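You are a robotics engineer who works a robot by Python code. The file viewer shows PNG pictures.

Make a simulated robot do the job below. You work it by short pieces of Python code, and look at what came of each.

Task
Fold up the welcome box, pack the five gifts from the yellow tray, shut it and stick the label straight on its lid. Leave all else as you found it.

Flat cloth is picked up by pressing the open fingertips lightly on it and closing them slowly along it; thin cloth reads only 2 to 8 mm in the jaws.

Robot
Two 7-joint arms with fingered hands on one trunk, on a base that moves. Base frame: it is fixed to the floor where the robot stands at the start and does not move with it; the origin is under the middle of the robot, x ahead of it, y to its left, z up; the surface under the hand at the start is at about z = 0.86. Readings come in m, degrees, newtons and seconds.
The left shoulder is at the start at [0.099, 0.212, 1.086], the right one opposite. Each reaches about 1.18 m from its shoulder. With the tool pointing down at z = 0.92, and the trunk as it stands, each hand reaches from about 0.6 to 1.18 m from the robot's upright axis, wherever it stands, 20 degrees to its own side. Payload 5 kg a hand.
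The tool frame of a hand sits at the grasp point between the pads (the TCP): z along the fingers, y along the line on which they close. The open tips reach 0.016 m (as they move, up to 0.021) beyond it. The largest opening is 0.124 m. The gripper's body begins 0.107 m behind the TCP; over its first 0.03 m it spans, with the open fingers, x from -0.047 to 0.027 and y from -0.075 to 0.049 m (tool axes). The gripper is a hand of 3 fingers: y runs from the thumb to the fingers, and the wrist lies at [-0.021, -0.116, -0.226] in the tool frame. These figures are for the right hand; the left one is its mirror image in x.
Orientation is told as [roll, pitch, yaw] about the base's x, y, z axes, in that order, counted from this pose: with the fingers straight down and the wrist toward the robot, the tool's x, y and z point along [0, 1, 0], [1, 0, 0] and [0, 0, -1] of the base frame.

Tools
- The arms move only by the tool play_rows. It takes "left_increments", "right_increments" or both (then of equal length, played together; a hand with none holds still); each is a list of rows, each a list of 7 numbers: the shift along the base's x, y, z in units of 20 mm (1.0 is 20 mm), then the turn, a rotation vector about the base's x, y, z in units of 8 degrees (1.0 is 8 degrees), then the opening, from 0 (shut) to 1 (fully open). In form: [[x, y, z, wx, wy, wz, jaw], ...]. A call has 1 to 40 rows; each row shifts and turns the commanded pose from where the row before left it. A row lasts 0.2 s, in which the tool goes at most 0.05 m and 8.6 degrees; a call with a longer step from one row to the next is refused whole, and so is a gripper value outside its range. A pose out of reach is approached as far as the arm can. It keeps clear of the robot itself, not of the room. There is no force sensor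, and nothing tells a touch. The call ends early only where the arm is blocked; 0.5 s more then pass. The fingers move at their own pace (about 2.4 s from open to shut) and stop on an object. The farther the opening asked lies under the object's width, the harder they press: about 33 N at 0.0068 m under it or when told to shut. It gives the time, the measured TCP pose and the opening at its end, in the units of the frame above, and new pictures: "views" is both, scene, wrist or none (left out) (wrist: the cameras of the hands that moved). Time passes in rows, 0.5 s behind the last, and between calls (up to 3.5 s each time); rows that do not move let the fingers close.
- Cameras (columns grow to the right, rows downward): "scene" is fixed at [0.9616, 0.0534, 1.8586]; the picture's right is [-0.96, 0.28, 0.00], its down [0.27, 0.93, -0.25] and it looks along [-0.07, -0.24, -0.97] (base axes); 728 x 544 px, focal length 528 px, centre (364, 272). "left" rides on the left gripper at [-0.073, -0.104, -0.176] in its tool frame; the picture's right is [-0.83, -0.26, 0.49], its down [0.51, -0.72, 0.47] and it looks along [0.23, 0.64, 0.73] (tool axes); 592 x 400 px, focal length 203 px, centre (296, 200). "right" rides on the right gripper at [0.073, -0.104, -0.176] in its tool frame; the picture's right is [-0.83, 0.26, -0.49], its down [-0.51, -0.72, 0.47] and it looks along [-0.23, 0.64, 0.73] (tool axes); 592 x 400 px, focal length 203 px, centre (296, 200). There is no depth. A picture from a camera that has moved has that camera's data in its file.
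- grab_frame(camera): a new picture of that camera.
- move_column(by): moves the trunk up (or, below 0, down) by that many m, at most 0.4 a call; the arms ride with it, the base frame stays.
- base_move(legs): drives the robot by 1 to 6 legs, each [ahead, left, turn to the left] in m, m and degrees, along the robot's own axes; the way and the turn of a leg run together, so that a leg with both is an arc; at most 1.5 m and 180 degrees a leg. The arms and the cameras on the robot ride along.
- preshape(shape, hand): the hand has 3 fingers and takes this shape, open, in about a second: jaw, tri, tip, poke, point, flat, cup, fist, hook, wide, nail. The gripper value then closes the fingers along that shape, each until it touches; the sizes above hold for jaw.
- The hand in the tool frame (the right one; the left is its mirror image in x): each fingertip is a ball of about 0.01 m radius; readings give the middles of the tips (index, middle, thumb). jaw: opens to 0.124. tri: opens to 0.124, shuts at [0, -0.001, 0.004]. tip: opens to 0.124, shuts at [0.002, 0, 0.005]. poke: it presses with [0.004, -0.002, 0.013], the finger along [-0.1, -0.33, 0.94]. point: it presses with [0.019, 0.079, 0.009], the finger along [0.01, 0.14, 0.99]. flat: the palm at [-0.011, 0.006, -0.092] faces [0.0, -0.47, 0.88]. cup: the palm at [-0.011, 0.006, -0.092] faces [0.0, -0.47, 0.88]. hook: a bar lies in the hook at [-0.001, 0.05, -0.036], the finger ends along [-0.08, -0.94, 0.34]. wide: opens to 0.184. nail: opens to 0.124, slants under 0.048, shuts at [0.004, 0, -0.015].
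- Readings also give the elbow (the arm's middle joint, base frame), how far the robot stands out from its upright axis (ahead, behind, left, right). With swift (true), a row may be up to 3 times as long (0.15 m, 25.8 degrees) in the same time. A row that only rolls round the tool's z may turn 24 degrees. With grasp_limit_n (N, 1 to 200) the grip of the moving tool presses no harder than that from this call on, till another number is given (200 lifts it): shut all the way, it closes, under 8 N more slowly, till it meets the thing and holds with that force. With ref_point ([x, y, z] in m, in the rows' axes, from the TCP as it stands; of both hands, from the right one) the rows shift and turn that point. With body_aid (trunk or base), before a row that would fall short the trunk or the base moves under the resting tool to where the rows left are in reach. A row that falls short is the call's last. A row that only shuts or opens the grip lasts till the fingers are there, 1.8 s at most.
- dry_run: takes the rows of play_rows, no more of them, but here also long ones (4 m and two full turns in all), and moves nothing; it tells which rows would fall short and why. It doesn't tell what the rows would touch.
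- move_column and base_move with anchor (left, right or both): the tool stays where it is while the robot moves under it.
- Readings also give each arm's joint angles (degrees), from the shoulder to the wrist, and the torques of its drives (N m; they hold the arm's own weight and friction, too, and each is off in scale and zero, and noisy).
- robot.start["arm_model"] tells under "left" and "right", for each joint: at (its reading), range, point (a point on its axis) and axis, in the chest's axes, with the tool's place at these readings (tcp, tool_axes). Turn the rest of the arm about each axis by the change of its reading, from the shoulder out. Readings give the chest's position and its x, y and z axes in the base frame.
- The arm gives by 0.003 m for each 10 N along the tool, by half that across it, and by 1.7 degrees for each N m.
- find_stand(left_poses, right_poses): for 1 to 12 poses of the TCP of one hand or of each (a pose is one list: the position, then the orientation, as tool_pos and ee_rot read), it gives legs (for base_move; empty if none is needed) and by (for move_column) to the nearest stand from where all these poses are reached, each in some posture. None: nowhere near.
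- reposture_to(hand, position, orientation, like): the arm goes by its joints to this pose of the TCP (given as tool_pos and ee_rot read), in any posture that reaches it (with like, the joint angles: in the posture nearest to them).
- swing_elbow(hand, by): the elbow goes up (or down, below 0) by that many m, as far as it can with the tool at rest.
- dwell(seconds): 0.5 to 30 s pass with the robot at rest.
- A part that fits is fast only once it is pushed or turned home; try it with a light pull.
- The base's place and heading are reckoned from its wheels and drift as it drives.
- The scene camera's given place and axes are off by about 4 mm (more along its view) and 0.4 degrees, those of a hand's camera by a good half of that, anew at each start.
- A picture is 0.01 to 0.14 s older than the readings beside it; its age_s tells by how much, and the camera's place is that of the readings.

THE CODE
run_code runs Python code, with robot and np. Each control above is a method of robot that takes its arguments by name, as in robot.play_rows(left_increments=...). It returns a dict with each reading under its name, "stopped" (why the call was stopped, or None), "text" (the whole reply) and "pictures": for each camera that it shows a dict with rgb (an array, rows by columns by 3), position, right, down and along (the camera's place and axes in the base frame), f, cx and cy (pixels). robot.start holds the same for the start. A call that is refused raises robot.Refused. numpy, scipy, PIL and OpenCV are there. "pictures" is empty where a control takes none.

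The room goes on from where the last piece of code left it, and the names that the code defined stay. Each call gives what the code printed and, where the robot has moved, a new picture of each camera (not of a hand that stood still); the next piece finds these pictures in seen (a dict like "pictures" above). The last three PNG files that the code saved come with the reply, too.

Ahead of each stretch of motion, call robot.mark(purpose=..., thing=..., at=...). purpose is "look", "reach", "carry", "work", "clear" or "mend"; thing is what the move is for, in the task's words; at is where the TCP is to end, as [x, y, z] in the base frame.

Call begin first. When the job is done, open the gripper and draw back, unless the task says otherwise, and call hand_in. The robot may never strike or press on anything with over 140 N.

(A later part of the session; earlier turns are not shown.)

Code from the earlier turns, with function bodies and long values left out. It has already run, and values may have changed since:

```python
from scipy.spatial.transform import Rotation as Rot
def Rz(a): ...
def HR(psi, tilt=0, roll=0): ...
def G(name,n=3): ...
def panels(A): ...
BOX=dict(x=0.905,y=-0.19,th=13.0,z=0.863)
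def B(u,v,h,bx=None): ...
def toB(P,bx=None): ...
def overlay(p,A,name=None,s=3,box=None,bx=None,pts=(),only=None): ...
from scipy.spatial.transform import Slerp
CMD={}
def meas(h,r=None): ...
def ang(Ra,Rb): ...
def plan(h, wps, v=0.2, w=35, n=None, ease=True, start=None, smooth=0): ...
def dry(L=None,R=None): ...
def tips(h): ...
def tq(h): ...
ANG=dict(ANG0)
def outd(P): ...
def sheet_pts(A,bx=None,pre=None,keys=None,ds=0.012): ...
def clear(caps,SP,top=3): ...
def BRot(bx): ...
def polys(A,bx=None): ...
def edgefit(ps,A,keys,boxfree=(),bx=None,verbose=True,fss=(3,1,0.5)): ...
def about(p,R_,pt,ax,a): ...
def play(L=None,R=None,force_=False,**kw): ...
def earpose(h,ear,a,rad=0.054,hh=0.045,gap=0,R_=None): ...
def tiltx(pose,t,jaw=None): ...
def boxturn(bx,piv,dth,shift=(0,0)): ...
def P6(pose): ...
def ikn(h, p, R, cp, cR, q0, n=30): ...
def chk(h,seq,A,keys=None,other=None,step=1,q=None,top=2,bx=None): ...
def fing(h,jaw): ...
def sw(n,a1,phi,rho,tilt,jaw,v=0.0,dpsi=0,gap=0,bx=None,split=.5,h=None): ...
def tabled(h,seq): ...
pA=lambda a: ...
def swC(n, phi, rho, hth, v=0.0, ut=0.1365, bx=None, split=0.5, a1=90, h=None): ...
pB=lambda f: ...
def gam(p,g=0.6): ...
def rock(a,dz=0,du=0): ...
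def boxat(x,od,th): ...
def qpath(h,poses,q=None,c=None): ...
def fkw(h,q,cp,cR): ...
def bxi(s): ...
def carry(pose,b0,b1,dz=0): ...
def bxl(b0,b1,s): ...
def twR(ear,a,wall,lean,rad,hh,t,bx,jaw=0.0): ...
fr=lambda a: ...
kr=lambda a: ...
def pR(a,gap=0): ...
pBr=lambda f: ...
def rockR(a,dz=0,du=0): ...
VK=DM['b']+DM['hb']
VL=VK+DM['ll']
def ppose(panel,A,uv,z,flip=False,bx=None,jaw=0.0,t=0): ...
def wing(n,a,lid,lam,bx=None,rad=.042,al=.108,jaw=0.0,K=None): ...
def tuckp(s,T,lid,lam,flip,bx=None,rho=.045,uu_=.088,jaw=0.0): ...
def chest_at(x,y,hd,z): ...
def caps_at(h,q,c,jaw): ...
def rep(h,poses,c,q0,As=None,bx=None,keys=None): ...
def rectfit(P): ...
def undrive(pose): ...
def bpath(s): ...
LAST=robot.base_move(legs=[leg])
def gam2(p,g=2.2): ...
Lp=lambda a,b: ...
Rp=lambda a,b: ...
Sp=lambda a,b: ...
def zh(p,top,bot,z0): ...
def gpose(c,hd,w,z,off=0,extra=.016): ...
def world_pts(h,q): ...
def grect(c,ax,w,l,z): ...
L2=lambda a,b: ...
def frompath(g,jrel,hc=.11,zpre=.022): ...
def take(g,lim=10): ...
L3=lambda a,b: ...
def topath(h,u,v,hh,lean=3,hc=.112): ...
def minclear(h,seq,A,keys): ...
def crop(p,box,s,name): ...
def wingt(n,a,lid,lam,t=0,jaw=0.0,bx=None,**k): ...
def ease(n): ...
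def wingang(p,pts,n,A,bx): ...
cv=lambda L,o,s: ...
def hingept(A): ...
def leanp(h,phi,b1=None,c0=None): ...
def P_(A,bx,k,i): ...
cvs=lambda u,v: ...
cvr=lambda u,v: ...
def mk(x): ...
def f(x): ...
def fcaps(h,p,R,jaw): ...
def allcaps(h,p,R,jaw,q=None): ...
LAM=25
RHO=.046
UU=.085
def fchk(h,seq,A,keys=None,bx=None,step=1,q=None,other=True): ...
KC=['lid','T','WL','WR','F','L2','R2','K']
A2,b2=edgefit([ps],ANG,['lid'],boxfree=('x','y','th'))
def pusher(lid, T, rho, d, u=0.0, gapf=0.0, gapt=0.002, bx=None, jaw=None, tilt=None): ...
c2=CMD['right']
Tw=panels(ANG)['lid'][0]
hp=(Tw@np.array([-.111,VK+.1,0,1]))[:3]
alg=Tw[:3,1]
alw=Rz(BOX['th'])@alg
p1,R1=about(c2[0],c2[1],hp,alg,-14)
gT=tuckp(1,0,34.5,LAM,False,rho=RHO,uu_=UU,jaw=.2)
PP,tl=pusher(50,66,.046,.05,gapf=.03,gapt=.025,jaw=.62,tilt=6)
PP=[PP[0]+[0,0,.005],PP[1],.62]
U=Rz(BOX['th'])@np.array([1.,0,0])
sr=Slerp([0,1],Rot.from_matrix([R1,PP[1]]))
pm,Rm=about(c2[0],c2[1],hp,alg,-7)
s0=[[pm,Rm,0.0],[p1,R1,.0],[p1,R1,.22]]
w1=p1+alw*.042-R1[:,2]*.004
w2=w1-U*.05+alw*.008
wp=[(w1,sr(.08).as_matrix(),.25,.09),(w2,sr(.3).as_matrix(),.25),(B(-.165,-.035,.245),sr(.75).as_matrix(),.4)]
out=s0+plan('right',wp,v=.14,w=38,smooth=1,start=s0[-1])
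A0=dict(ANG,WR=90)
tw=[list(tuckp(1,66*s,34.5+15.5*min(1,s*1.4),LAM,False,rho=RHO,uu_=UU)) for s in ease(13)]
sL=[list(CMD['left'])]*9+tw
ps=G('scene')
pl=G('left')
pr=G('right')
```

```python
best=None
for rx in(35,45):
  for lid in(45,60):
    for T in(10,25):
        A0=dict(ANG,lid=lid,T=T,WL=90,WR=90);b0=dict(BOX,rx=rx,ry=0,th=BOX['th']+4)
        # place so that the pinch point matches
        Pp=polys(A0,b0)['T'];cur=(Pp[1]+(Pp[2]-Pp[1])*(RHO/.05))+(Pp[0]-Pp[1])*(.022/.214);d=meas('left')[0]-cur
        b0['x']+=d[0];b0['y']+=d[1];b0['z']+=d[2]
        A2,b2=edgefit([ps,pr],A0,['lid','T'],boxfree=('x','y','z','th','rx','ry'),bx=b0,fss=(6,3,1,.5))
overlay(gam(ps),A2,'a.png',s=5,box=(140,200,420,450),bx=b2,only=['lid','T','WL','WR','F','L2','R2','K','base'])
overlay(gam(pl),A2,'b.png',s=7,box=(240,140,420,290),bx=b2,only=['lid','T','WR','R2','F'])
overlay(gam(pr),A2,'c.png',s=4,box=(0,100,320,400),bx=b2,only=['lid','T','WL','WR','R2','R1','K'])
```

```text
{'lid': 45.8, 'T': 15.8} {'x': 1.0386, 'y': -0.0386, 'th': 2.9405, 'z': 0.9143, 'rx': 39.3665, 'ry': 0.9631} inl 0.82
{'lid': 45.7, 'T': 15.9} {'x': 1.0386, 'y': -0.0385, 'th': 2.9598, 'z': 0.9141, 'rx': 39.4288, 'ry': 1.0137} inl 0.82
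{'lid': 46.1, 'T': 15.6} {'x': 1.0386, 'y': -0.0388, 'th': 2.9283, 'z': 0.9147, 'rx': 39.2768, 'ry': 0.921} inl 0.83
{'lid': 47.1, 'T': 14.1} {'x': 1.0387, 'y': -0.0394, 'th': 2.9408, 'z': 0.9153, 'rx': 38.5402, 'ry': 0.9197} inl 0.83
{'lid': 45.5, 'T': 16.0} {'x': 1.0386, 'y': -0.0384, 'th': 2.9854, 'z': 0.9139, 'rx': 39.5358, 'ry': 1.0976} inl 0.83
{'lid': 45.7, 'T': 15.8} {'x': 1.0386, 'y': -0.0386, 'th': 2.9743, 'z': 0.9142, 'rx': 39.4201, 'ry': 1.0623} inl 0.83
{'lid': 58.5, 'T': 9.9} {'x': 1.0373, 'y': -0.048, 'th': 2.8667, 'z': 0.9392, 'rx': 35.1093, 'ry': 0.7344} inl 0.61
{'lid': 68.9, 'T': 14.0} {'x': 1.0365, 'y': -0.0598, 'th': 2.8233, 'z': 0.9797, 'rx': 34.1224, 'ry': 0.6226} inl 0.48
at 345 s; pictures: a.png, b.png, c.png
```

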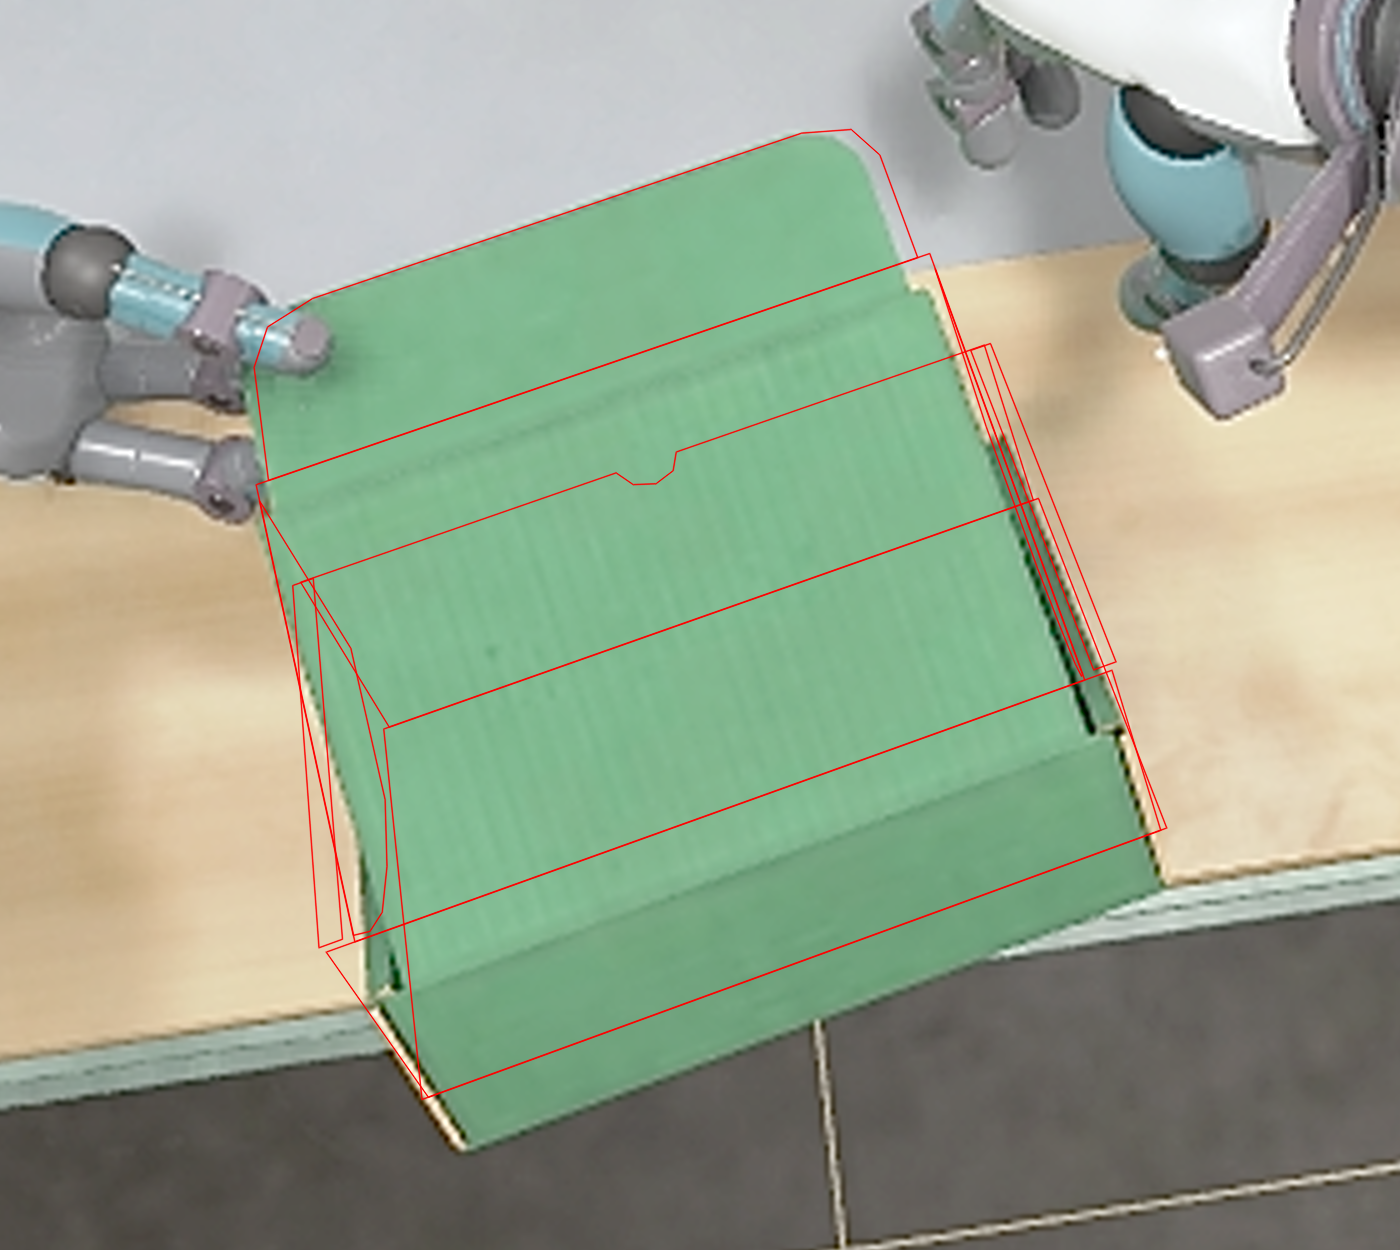

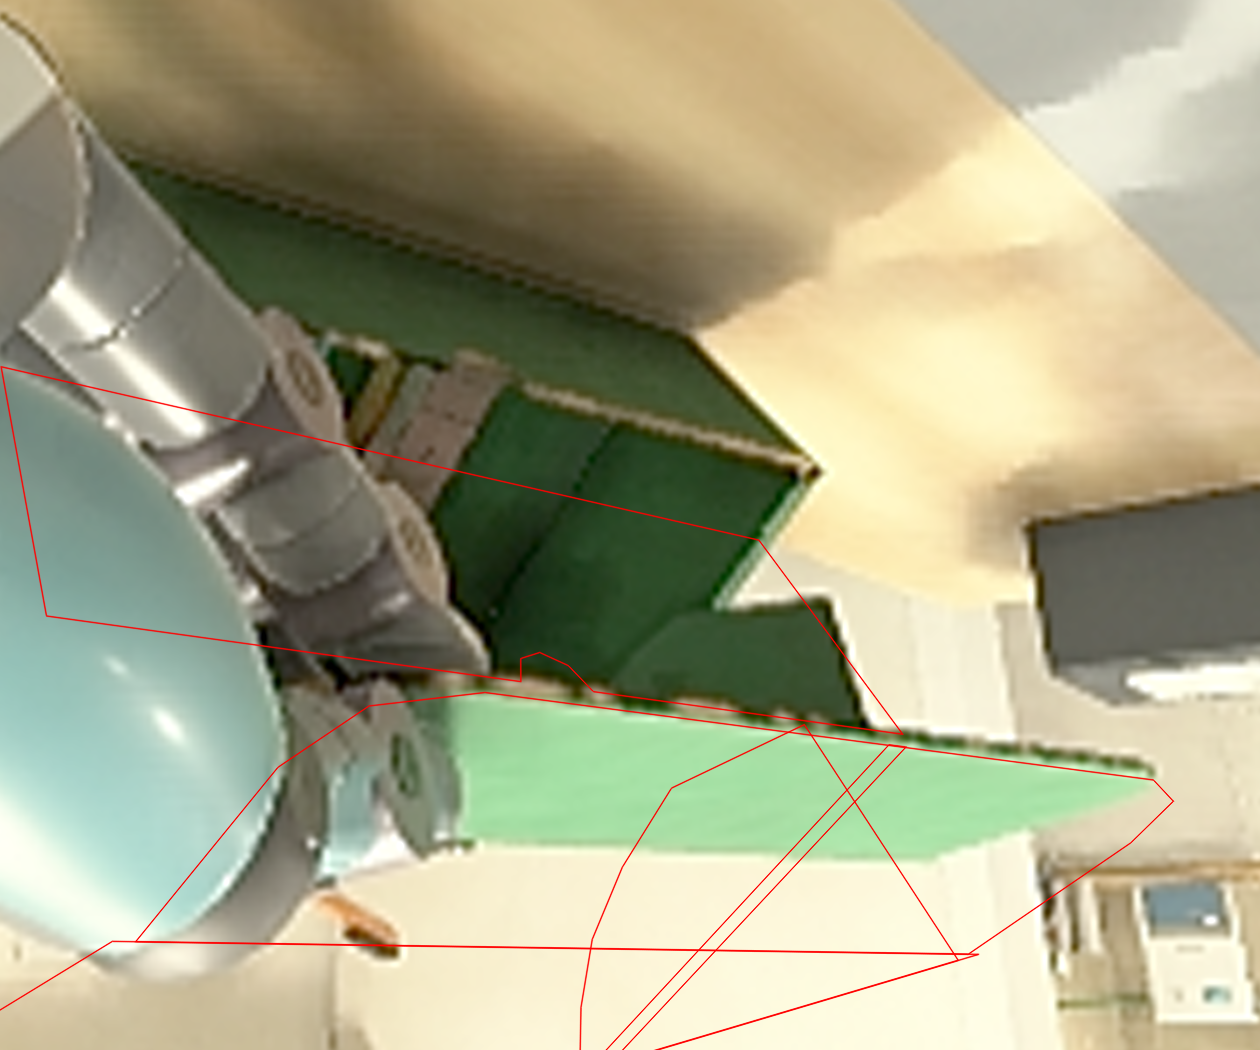

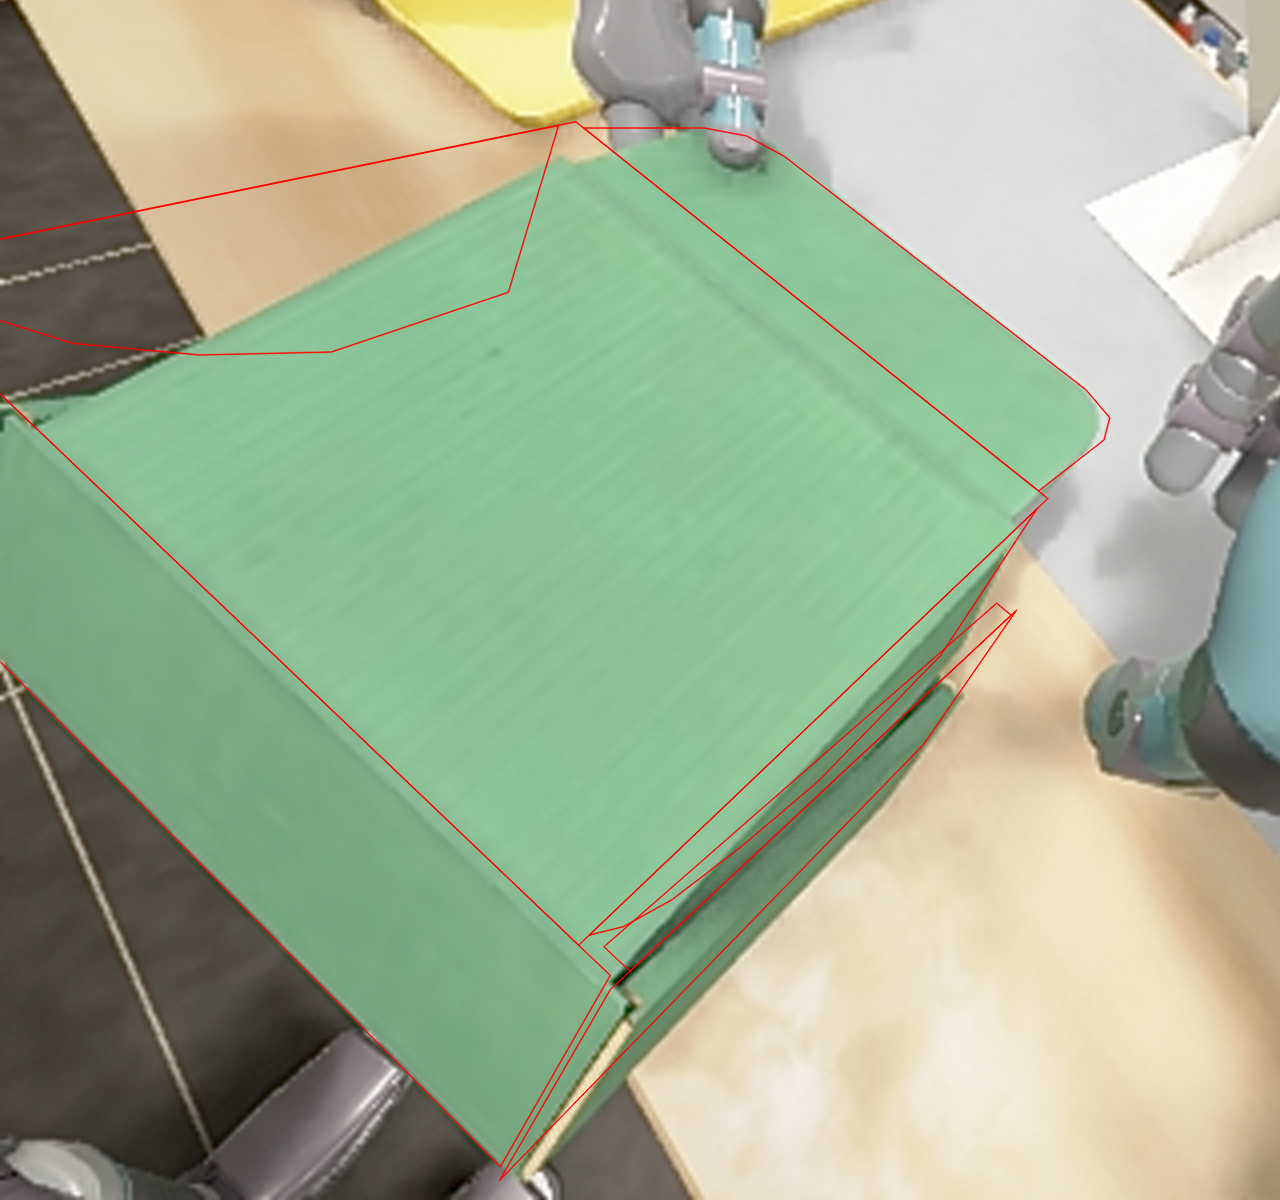

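```python
A0=dict(ANG,lid=45.7,T=15.8,WL=90,WR=90);b0={'x': 1.0386, 'y': -0.0386, 'th': 2.97, 'z': 0.9142, 'rx': 39.4, 'ry': 1.0}
At,bt=edgefit([ps,pr,pl],A0,['lid','T'],boxfree=('x','y','z','th','rx','ry'),bx=b0)
def frameW(k,A,bx):
    T=panels(A)[k][0];M=np.eye(4);M[:3,:3]=BRot(bx);M[:3,3]=[bx['x'],bx['y'],bx['z']];return M@T
Ft=frameW('T',At,bt);p,R_=meas('left')
for t_ in tips('left'): q=np.linalg.inv(Ft)@np.r_[t_,1];print('tip u,rho,n',q[0].round(4),(q[1]-VL).round(4),q[2].round(4))
Rrel=Ft[:3,:3].T@R_;Fn=frameW('T',ANG,BOX);Rn=Fn[:3,:3].T@tuckp(1,66,50,LAM,False)[1]
print(Rrel.round(2),Rn.round(2),np.degrees(Rot.from_matrix(Rrel@Rn.T).as_rotvec()))
Pb=polys(At,bt)['base'];print(Pb.round(3),[round(float(outd(x)),3) for x in Pb])
overlay(gam(ps),At,'a.png',s=5,box=(140,200,420,450),bx=bt,only=['lid','T','WL','WR','F','L2','R2','K','base'])
overlay(gam(pl,.45),At,'b.png',s=7,box=(240,140,420,290),bx=bt,only=['lid','T','WR','R2','F','base'])
```

```text
{'lid': 46.1, 'T': 14.4} {'x': 1.0405, 'y': -0.0378, 'th': 2.7633, 'z': 0.914, 'rx': 40.4213, 'ry': 0.0354} inl 0.79
tip u,rho,n 0.0794 0.0582 0.0103
tip u,rho,n 0.0911 0.0358 0.0104
tip u,rho,n 0.0849 0.0536 -0.007
[[ 0.47  0.03 -0.88]
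 [-0.85 -0.25 -0.46]
 [-0.24  0.97 -0.1 ]] [[ 0.42 -0.   -0.91]
 [-0.91 -0.   -0.42]
 [-0.    1.    0.  ]] [14.7748  1.0618  3.0956]
[[ 0.922 -0.103  0.863]
 [ 1.165 -0.092  0.863]
 [ 1.159  0.028  0.965]
 [ 0.916  0.016  0.965]] [-0.108, -0.061, 0.056, 0.009]
at 345 s; pictures: a.png, b.png
```

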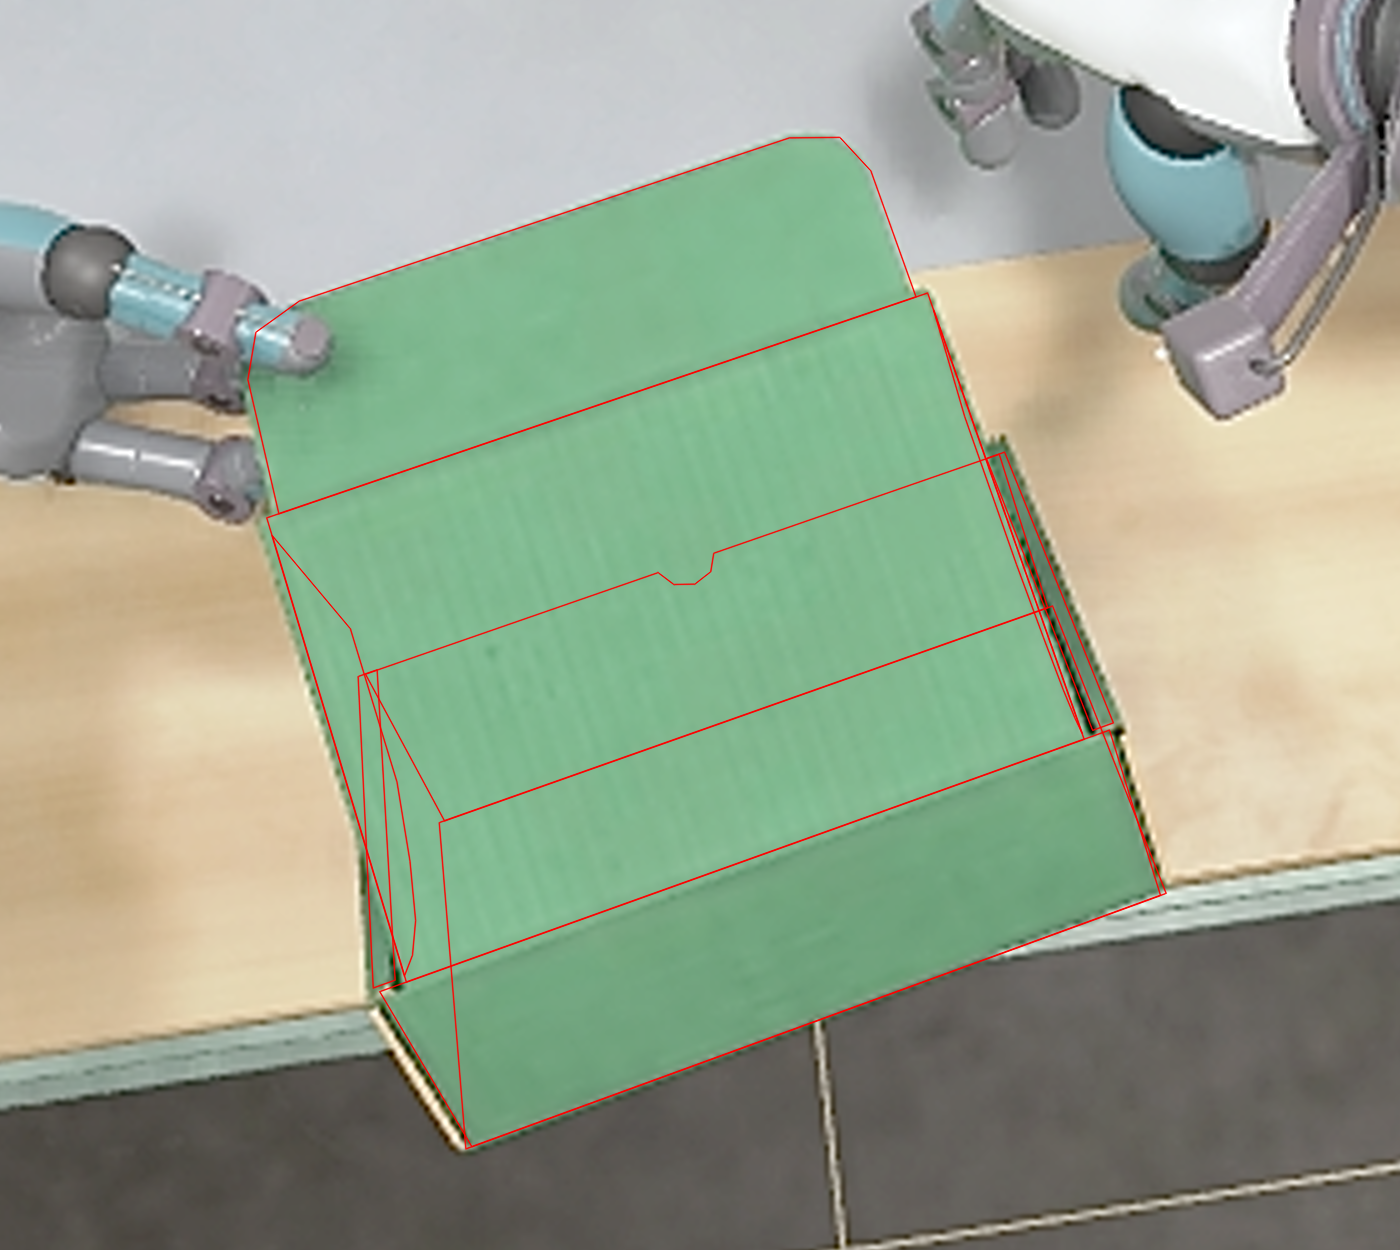

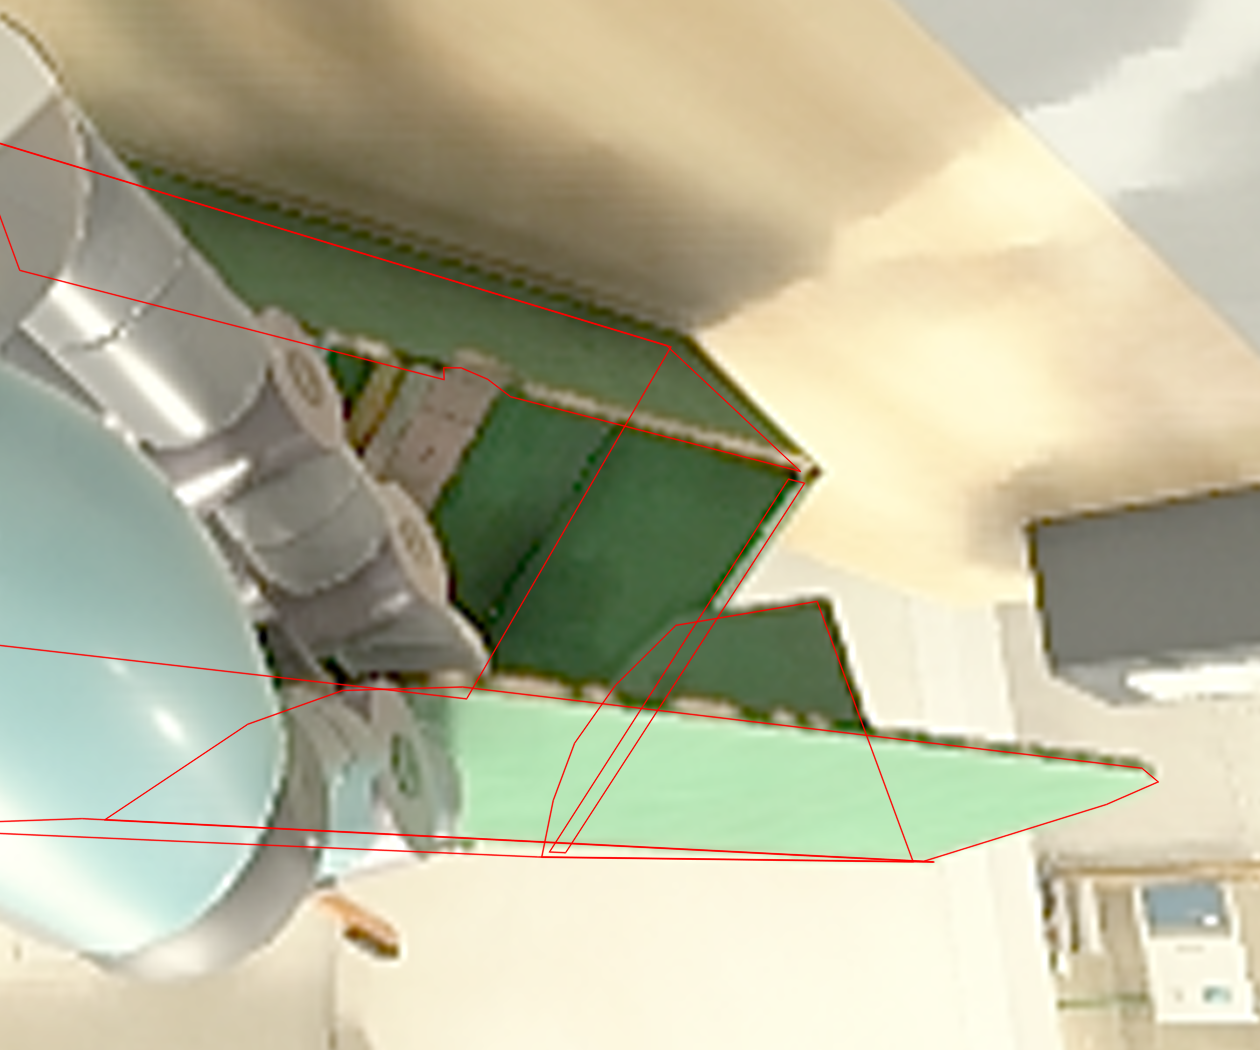

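```python
def onbox(p,u,v,h,bx):
    d=p['along']+p['right']*(u-p['cx'])/p['f']+p['down']*(v-p['cy'])/p['f'];Q=BRot(bx);o=(p['position']-[bx['x'],bx['y'],bx['z']])@Q;d=d@Q
    return o+d*(h-o[2])/d[2]
for nm,(u,v),h in(('pink dot',(428,453),.026),('pink text',(445,412),.026),('pink edge low',(432,510),.026),('pink top',(505,385),.026),('orange',(350,445),.014)):
    print(nm,onbox(pl,240+u/7,140+v/7,h,bt).round(3))
crop(gam(pl,.4),(280,180,330,230),20,'a.png')
p0,R0_=CMD['left'][:2]
Ft=frameW('T',At,bt);Hrel=np.linalg.inv(Ft)@np.r_[np.c_[R0_,p0],[[0,0,0,1]]]
bE=dict(x=1.045,y=-0.152,th=0.0,z=.863,rx=0,ry=0);AE=dict(At,T=1.0)
pe,Re,_=ppose('T',AE,(.086,VL+.048),(-np.cos(np.radians(28)),-np.sin(np.radians(28)),0),bx=bE);pe=pe+Re[:,1]*.0025
HrelE=np.linalg.inv(frameW('T',AE,bE))@np.r_[np.c_[Re,pe],[[0,0,0,1]]]
slr=Slerp([0,1],Rot.from_matrix([Hrel[:3,:3],HrelE[:3,:3]]))
def fe(b): return np.array([b['x'],b['y'],b['z']])+BRot(b)@np.array([0,-.0785,0])
def recov(s):
    st=min(1,s*1.15);sr_=s;su=np.clip((s-.55)/.45,0,1)
    b=dict(th=bt['th']*(1-sr_),rx=bt['rx']*(1-np.clip(s/.88,0,1)),ry=0);e=fe(bt)*(1-st)+fe(bE)*st
    o=e-BRot(b)@np.array([0,-.0785,0]);b.update(x=o[0],y=o[1],z=o[2]);A=dict(At,T=At['T']*(1-su)+su*1.0)
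    H=np.eye(4);H[:3,:3]=slr(su).as_matrix();H[:3,3]=Hrel[:3,3]*(1-su)+HrelE[:3,3]*su;W=frameW('T',A,b)@H
    return [W[:3,3],W[:3,:3],0.0],A,b
ss=ease(18);rc=[recov(s) for s in ss];seq=[x[0] for x in rc]
cR2=allcaps('right',*meas('right'),CMD['right'][2])
for (P,A,b),pv in zip(rc,[CMD['left']]+seq):
    print(P[0].round(3),round(ang(P[1],pv[1]),1),'rx',round(b['rx']),'edge',round(float(outd(fe(b))),3),clear(cR2,sheet_pts(A,bx=b,keys=['T','lid']),1) if b['rx']==0 else '')
print(dry(seq).split('\n')[0])
```

```text
pink dot [-0.033 -0.032  0.026]
pink text [-0.032 -0.047  0.026]
pink edge low [-0.045 -0.013  0.026]
pink top [-0.047 -0.06   0.026]
orange [-0.014 -0.023  0.014]
[ 1.136 -0.23   1.023] 0.6 rx 40 edge -0.086 
[ 1.135 -0.231  1.027] 1.7 rx 38 edge -0.092 
[ 1.135 -0.232  1.032] 2.7 rx 35 edge -0.101 
[ 1.134 -0.233  1.039] 3.0 rx 32 edge -0.111 
[ 1.134 -0.234  1.044] 3.0 rx 29 edge -0.121 
[ 1.133 -0.235  1.049] 3.0 rx 26 edge -0.13 
[ 1.133 -0.235  1.054] 3.0 rx 23 edge -0.14 
[ 1.132 -0.236  1.058] 3.0 rx 20 edge -0.15 
[ 1.132 -0.236  1.062] 3.0 rx 17 edge -0.16 
[ 1.132 -0.235  1.065] 4.0 rx 14 edge -0.17 
[ 1.132 -0.234  1.07 ] 7.1 rx 11 edge -0.18 
[ 1.132 -0.232  1.073] 7.1 rx 8 edge -0.19 
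[ 1.133 -0.23   1.076] 7.1 rx 5 edge -0.199 
[ 1.133 -0.227  1.078] 7.1 rx 2 edge -0.209 
[ 1.134 -0.223  1.08 ] 6.6 rx 0 edge -0.216 [(0.033, 'i0', 'T')]
[ 1.134 -0.222  1.081] 3.8 rx 0 edge -0.216 [(0.032, 'i0', 'T')]
[ 1.134 -0.221  1.082] 2.3 rx 0 edge -0.216 [(0.032, 'i0', 'T')]
[ 1.135 -0.221  1.082] 0.8 rx 0 edge -0.216 [(0.031, 'i0', 'T')]
every row is in reach
at 345 s; pictures: scene, a.png
```

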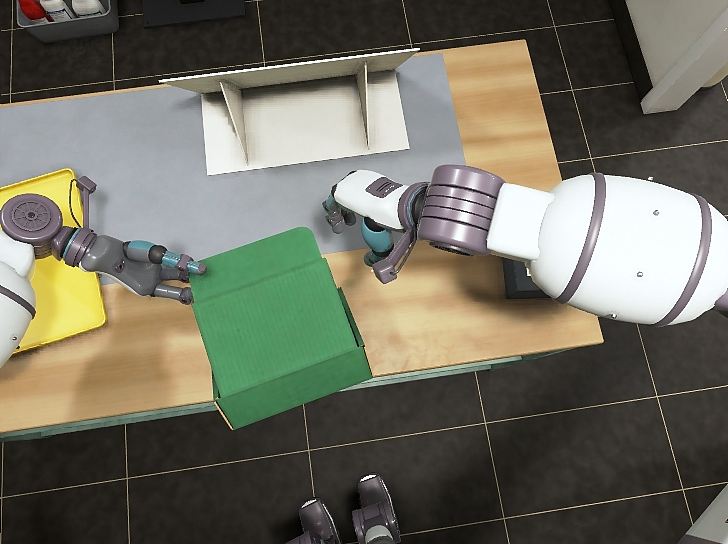

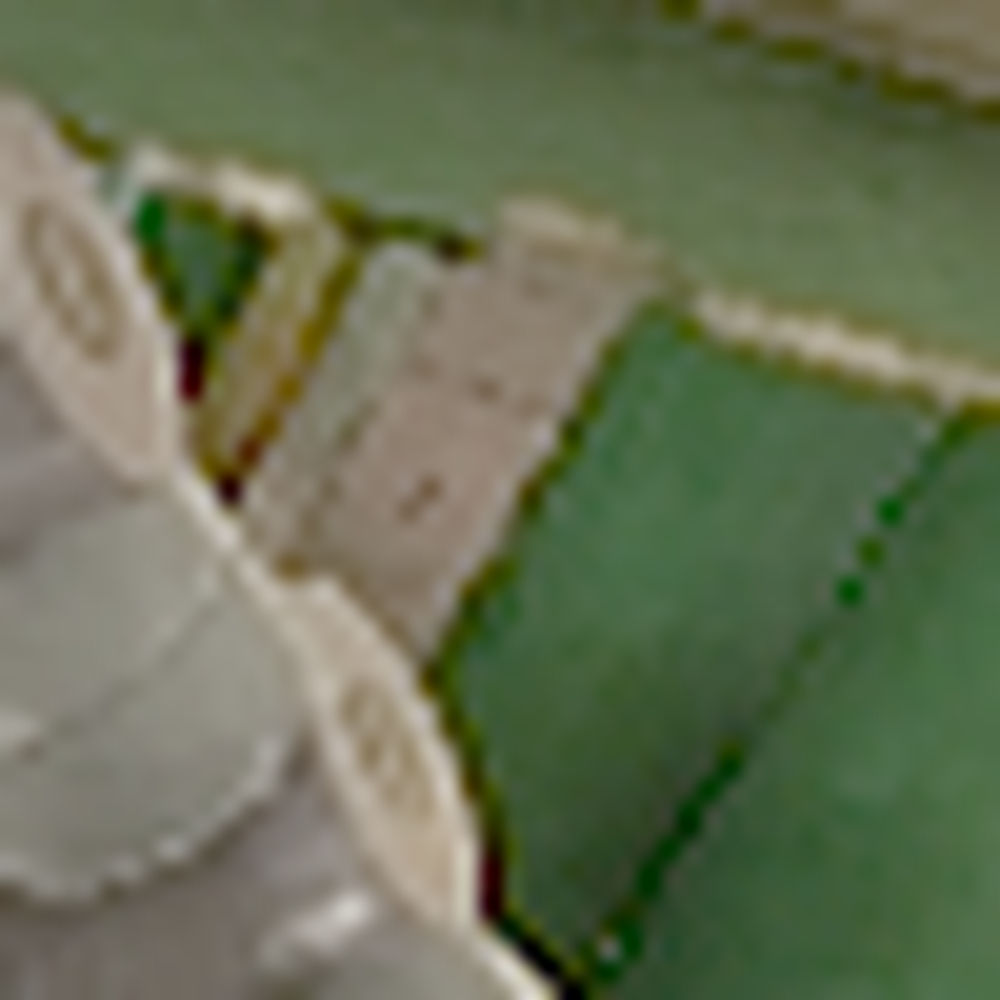

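```python
def recov(s):
    su=s
    b=dict(th=bt['th']*(1-s),rx=bt['rx']*(1-np.clip(s/.95,0,1)),ry=0);st=min(1,s*1.1);e=fe(bt)*(1-st)+fe(bE)*st
    o=e-BRot(b)@np.array([0,-.0785,0]);b.update(x=o[0],y=o[1],z=o[2]);A=dict(At,T=At['T']*(1-su)+su*1.0)
    H=np.eye(4);H[:3,:3]=slr(su).as_matrix();H[:3,3]=Hrel[:3,3]*(1-su)+HrelE[:3,3]*su;W=frameW('T',A,b)@H
    return [W[:3,3],W[:3,:3],0.0],A,b
seq=[recov(s)[0] for s in ease(16)]
robot.mark(purpose='mend',thing='set the tipped welcome box flat on the table again',at=seq[-1][0].tolist())
r=play(seq)
ps=G('scene');pl=G('left');pr=G('right')
A2,b2=edgefit([ps,pr],AE,['lid','T'],boxfree=('x','y','z','th','rx','ry'),bx=bE,fss=(6,3,1,.5))
overlay(gam(ps),A2,'a.png',s=5,box=(140,200,420,450),bx=b2,only=['lid','T','WL','WR','F','L2','R2','K','base'])
overlay(gam(pl,.45),A2,'b.png',s=5,box=(170,100,450,340),bx=b2,only=['lid','T','WR','R2','F','base'])
overlay(gam(pr),A2,'c.png',s=4,box=(0,60,320,400),bx=b2,only=['lid','T','WL','WR','R2','R1','K'])
```

```text
left B [ 0.089  -0.0712  0.2205] err mm [1.9 2.5 1.6] deg 0.5 w 0.0001 q [ 81  49 -86 104 106 -46  82] el [1.66 0.1  1.28]
{'lid': 58.7, 'T': 14.8} {'x': 1.0489, 'y': -0.1167, 'th': -1.7381, 'z': 0.9109, 'rx': -0.3835, 'ry': 0.5402} inl 0.37
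at 348 s; pictures: scene, left, a.png, b.png, c.png
```

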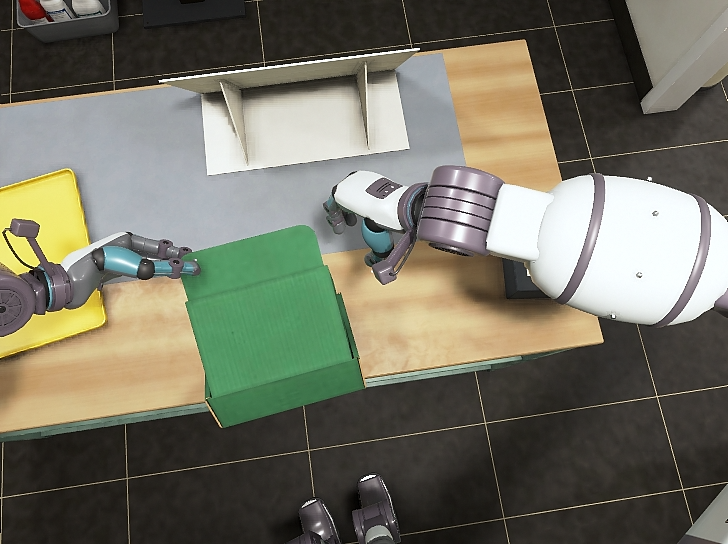

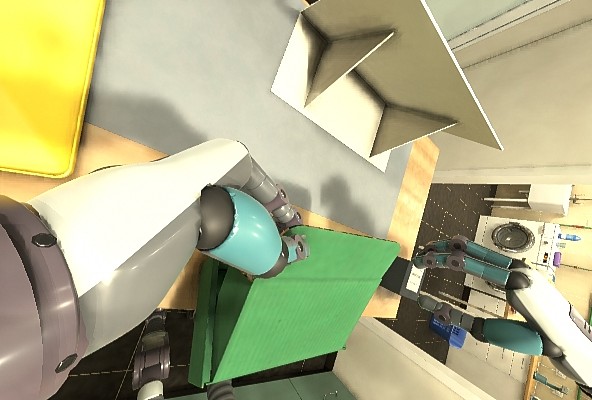

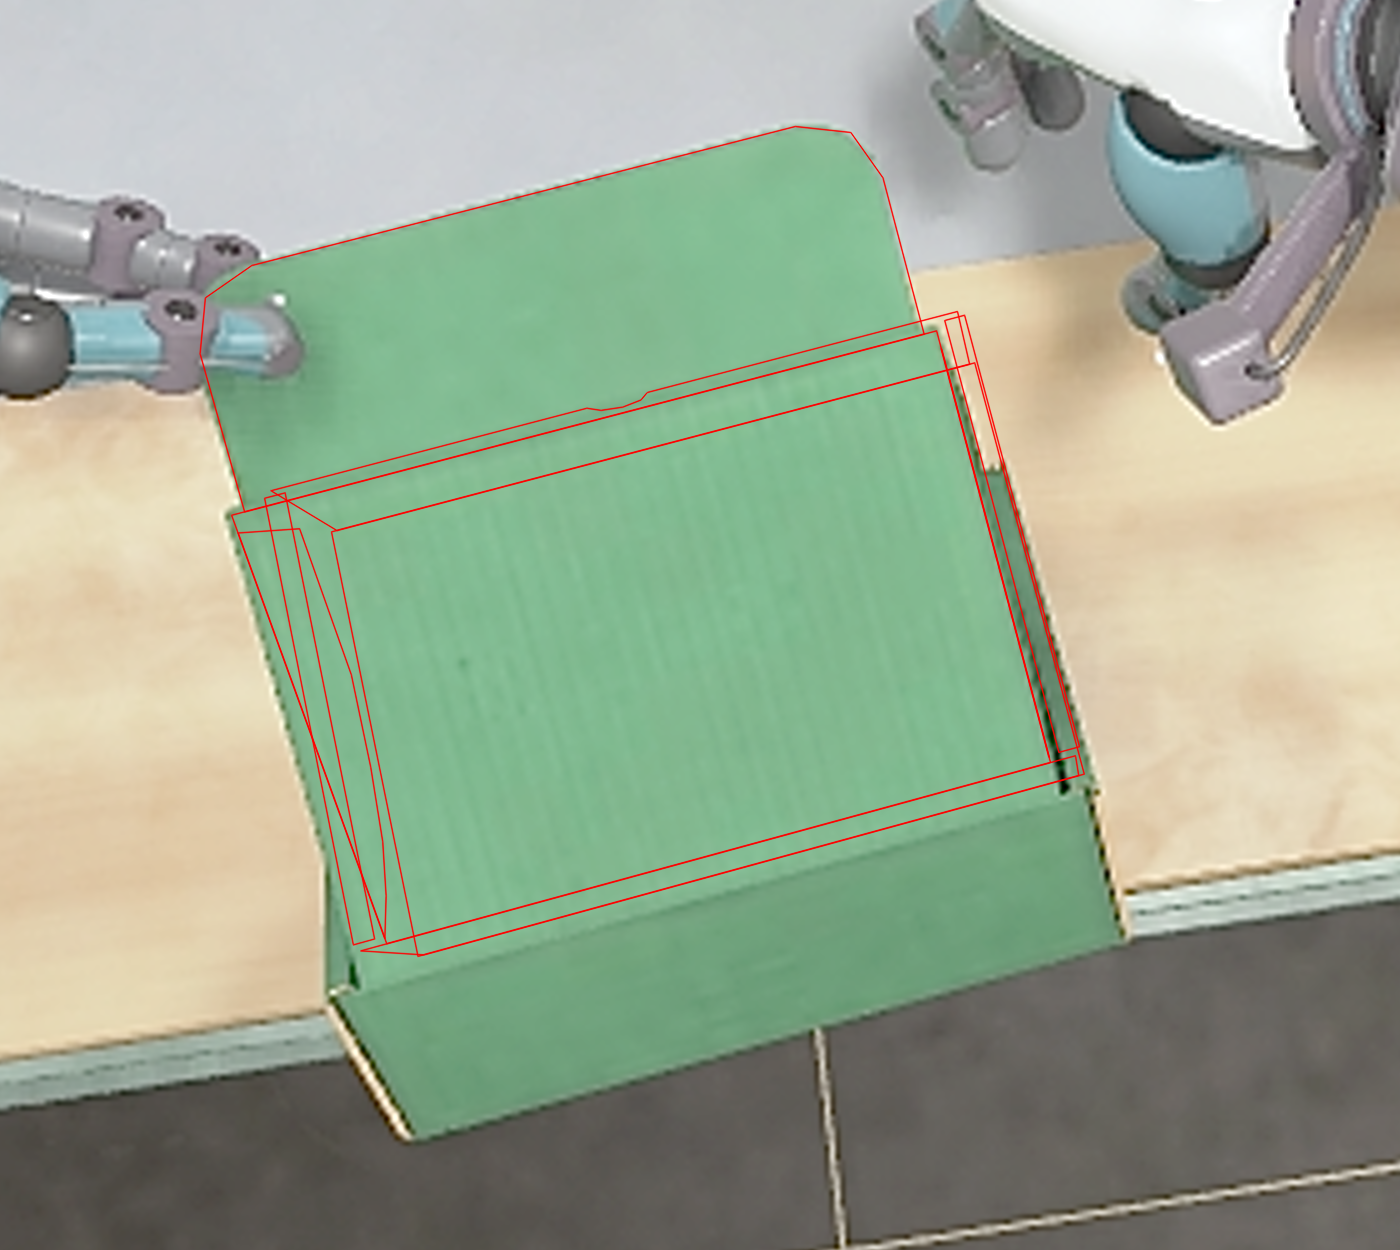

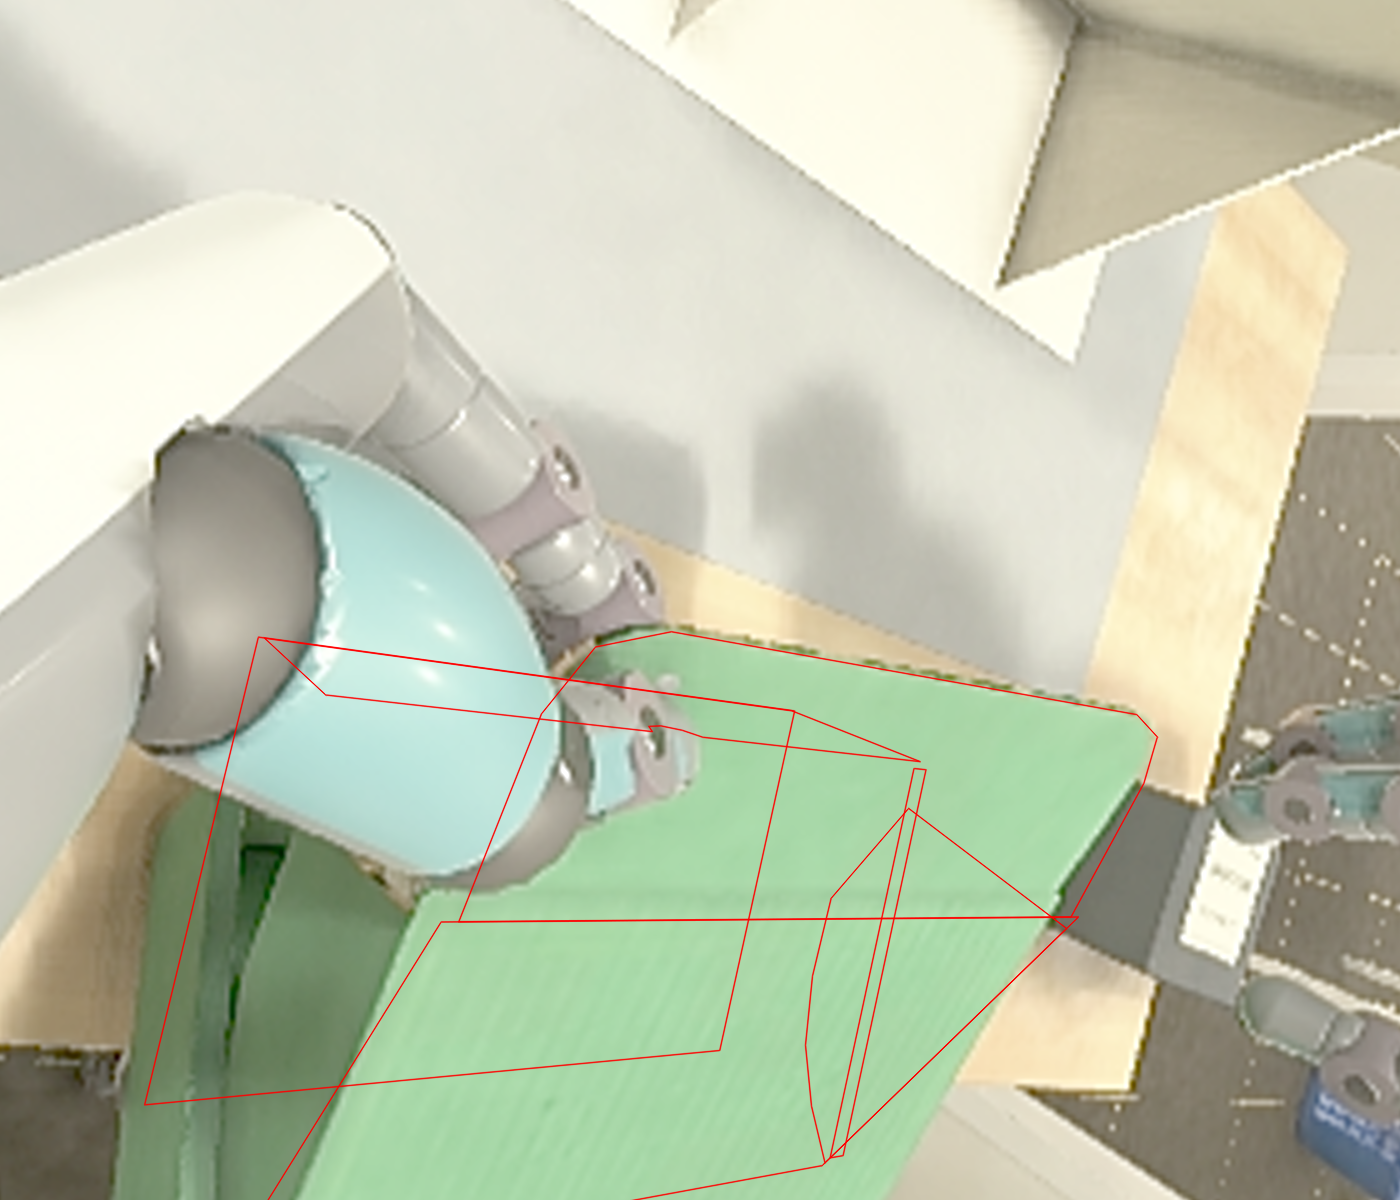

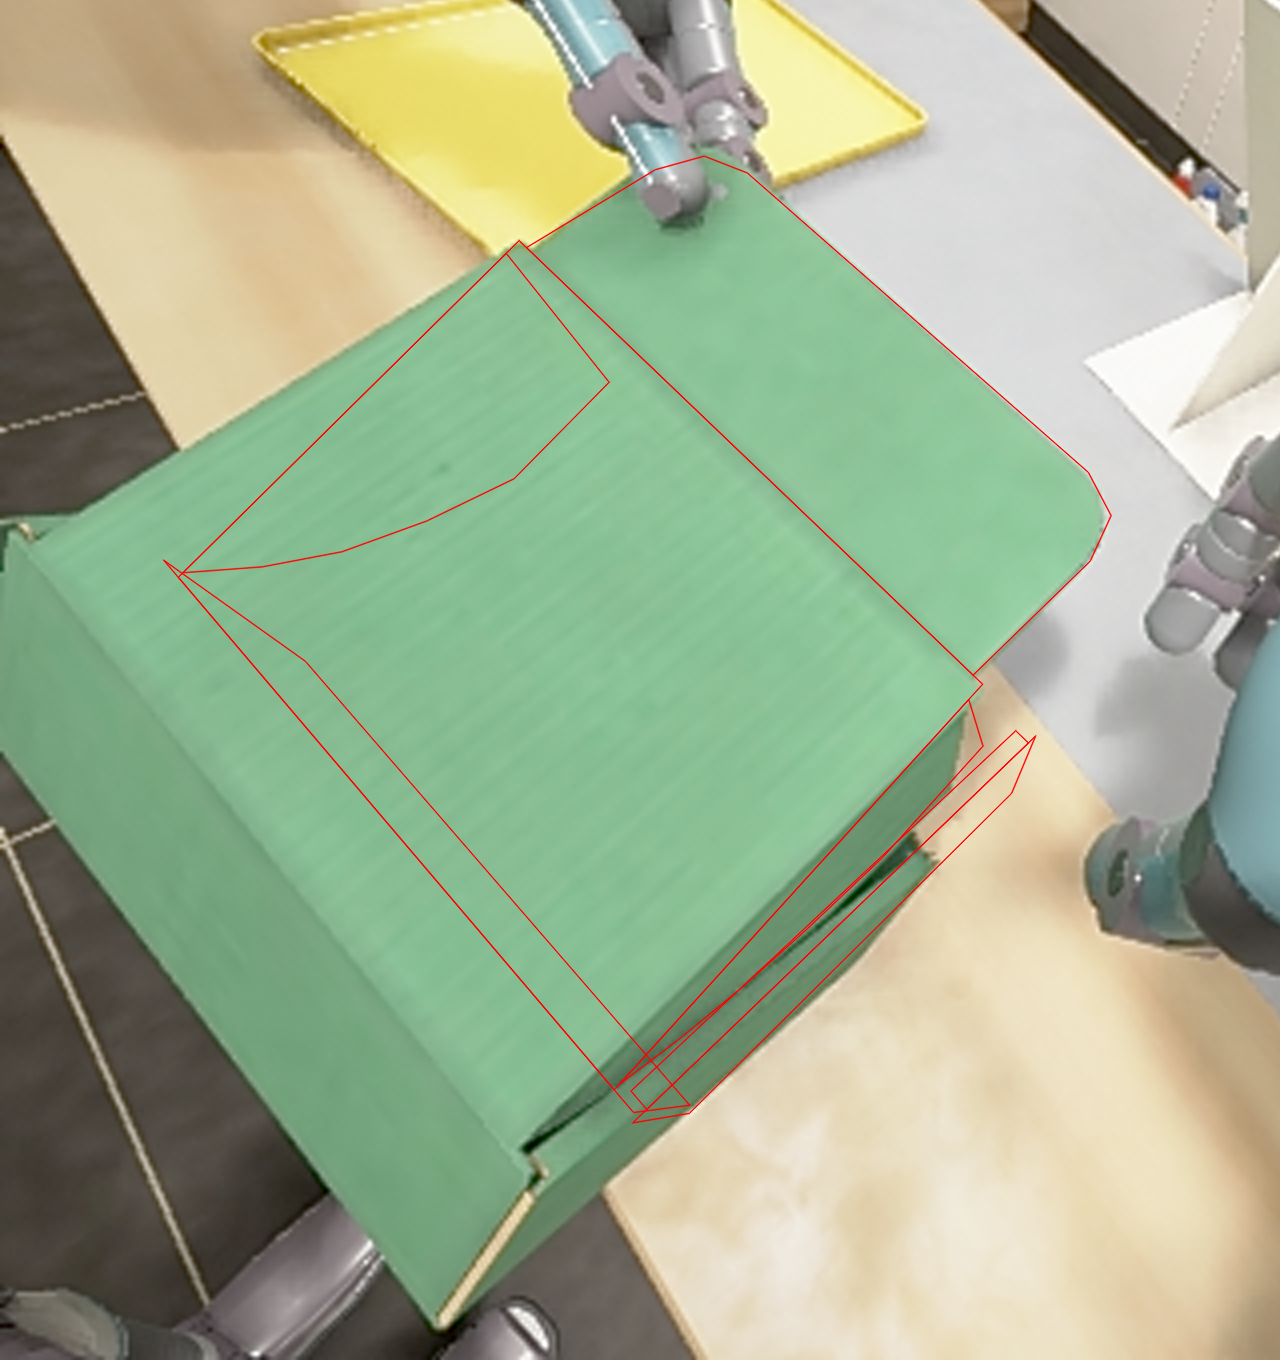

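```python
res=[]
for lid,T in((35,-5),(28,-15),(40,0)):
    At2,bt2=edgefit([ps,pr,pl],dict(At,lid=lid,T=T),['lid','T'],boxfree=('x','y','z','th','rx','ry'),bx=dict(bt,th=-1.5,rx=37),fss=(6,3,1,.5));res.append((At2,bt2))
At2,bt2=res[0]
Ft=frameW('T',At2,bt2);p,R_=meas('left')
for t_ in tips('left'): q=np.linalg.inv(Ft)@np.r_[t_,1];print('tip u,rho,n',q[0].round(4),(q[1]-VL).round(4),q[2].round(4))
Rrel=Ft[:3,:3].T@R_;print(np.degrees(Rot.from_matrix(Rrel@Rn.T).as_rotvec()))
Pb=polys(At2,bt2)['base'];print(Pb.round(3),[round(float(outd(x)),3) for x in Pb])
overlay(gam(ps),At2,'a.png',s=5,box=(140,200,420,450),bx=bt2,only=['lid','T','WL','WR','F','L2','R2','K','base'])
overlay(gam(pl,.45),At2,'b.png',s=5,box=(170,160,450,400),bx=bt2,only=['lid','T','WL','L2','L1'])
```

```text
{'lid': 37.6, 'T': -1.4} {'x': 1.0526, 'y': -0.04, 'th': -1.8745, 'z': 0.9131, 'rx': 35.5215, 'ry': 0.4221} inl 0.63
{'lid': 38.1, 'T': -0.4} {'x': 1.0508, 'y': -0.0405, 'th': -1.7467, 'z': 0.9143, 'rx': 35.0129, 'ry': 0.876} inl 0.61
{'lid': 37.4, 'T': -1.5} {'x': 1.0528, 'y': -0.0398, 'th': -1.8743, 'z': 0.9128, 'rx': 35.6745, 'ry': 0.3667} inl 0.63
tip u,rho,n 0.0795 0.0578 0.0067
tip u,rho,n 0.0942 0.0383 0.0098
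tip u,rho,n 0.0842 0.0489 -0.0089
[-24.1294   2.2223   1.4897]
[[ 0.929 -0.1    0.868]
 [ 1.172 -0.108  0.867]
 [ 1.176  0.02   0.958]
 [ 0.934  0.028  0.96 ]] [-0.104, -0.076, 0.051, 0.023]
at 348 s; pictures: a.png, b.png
```

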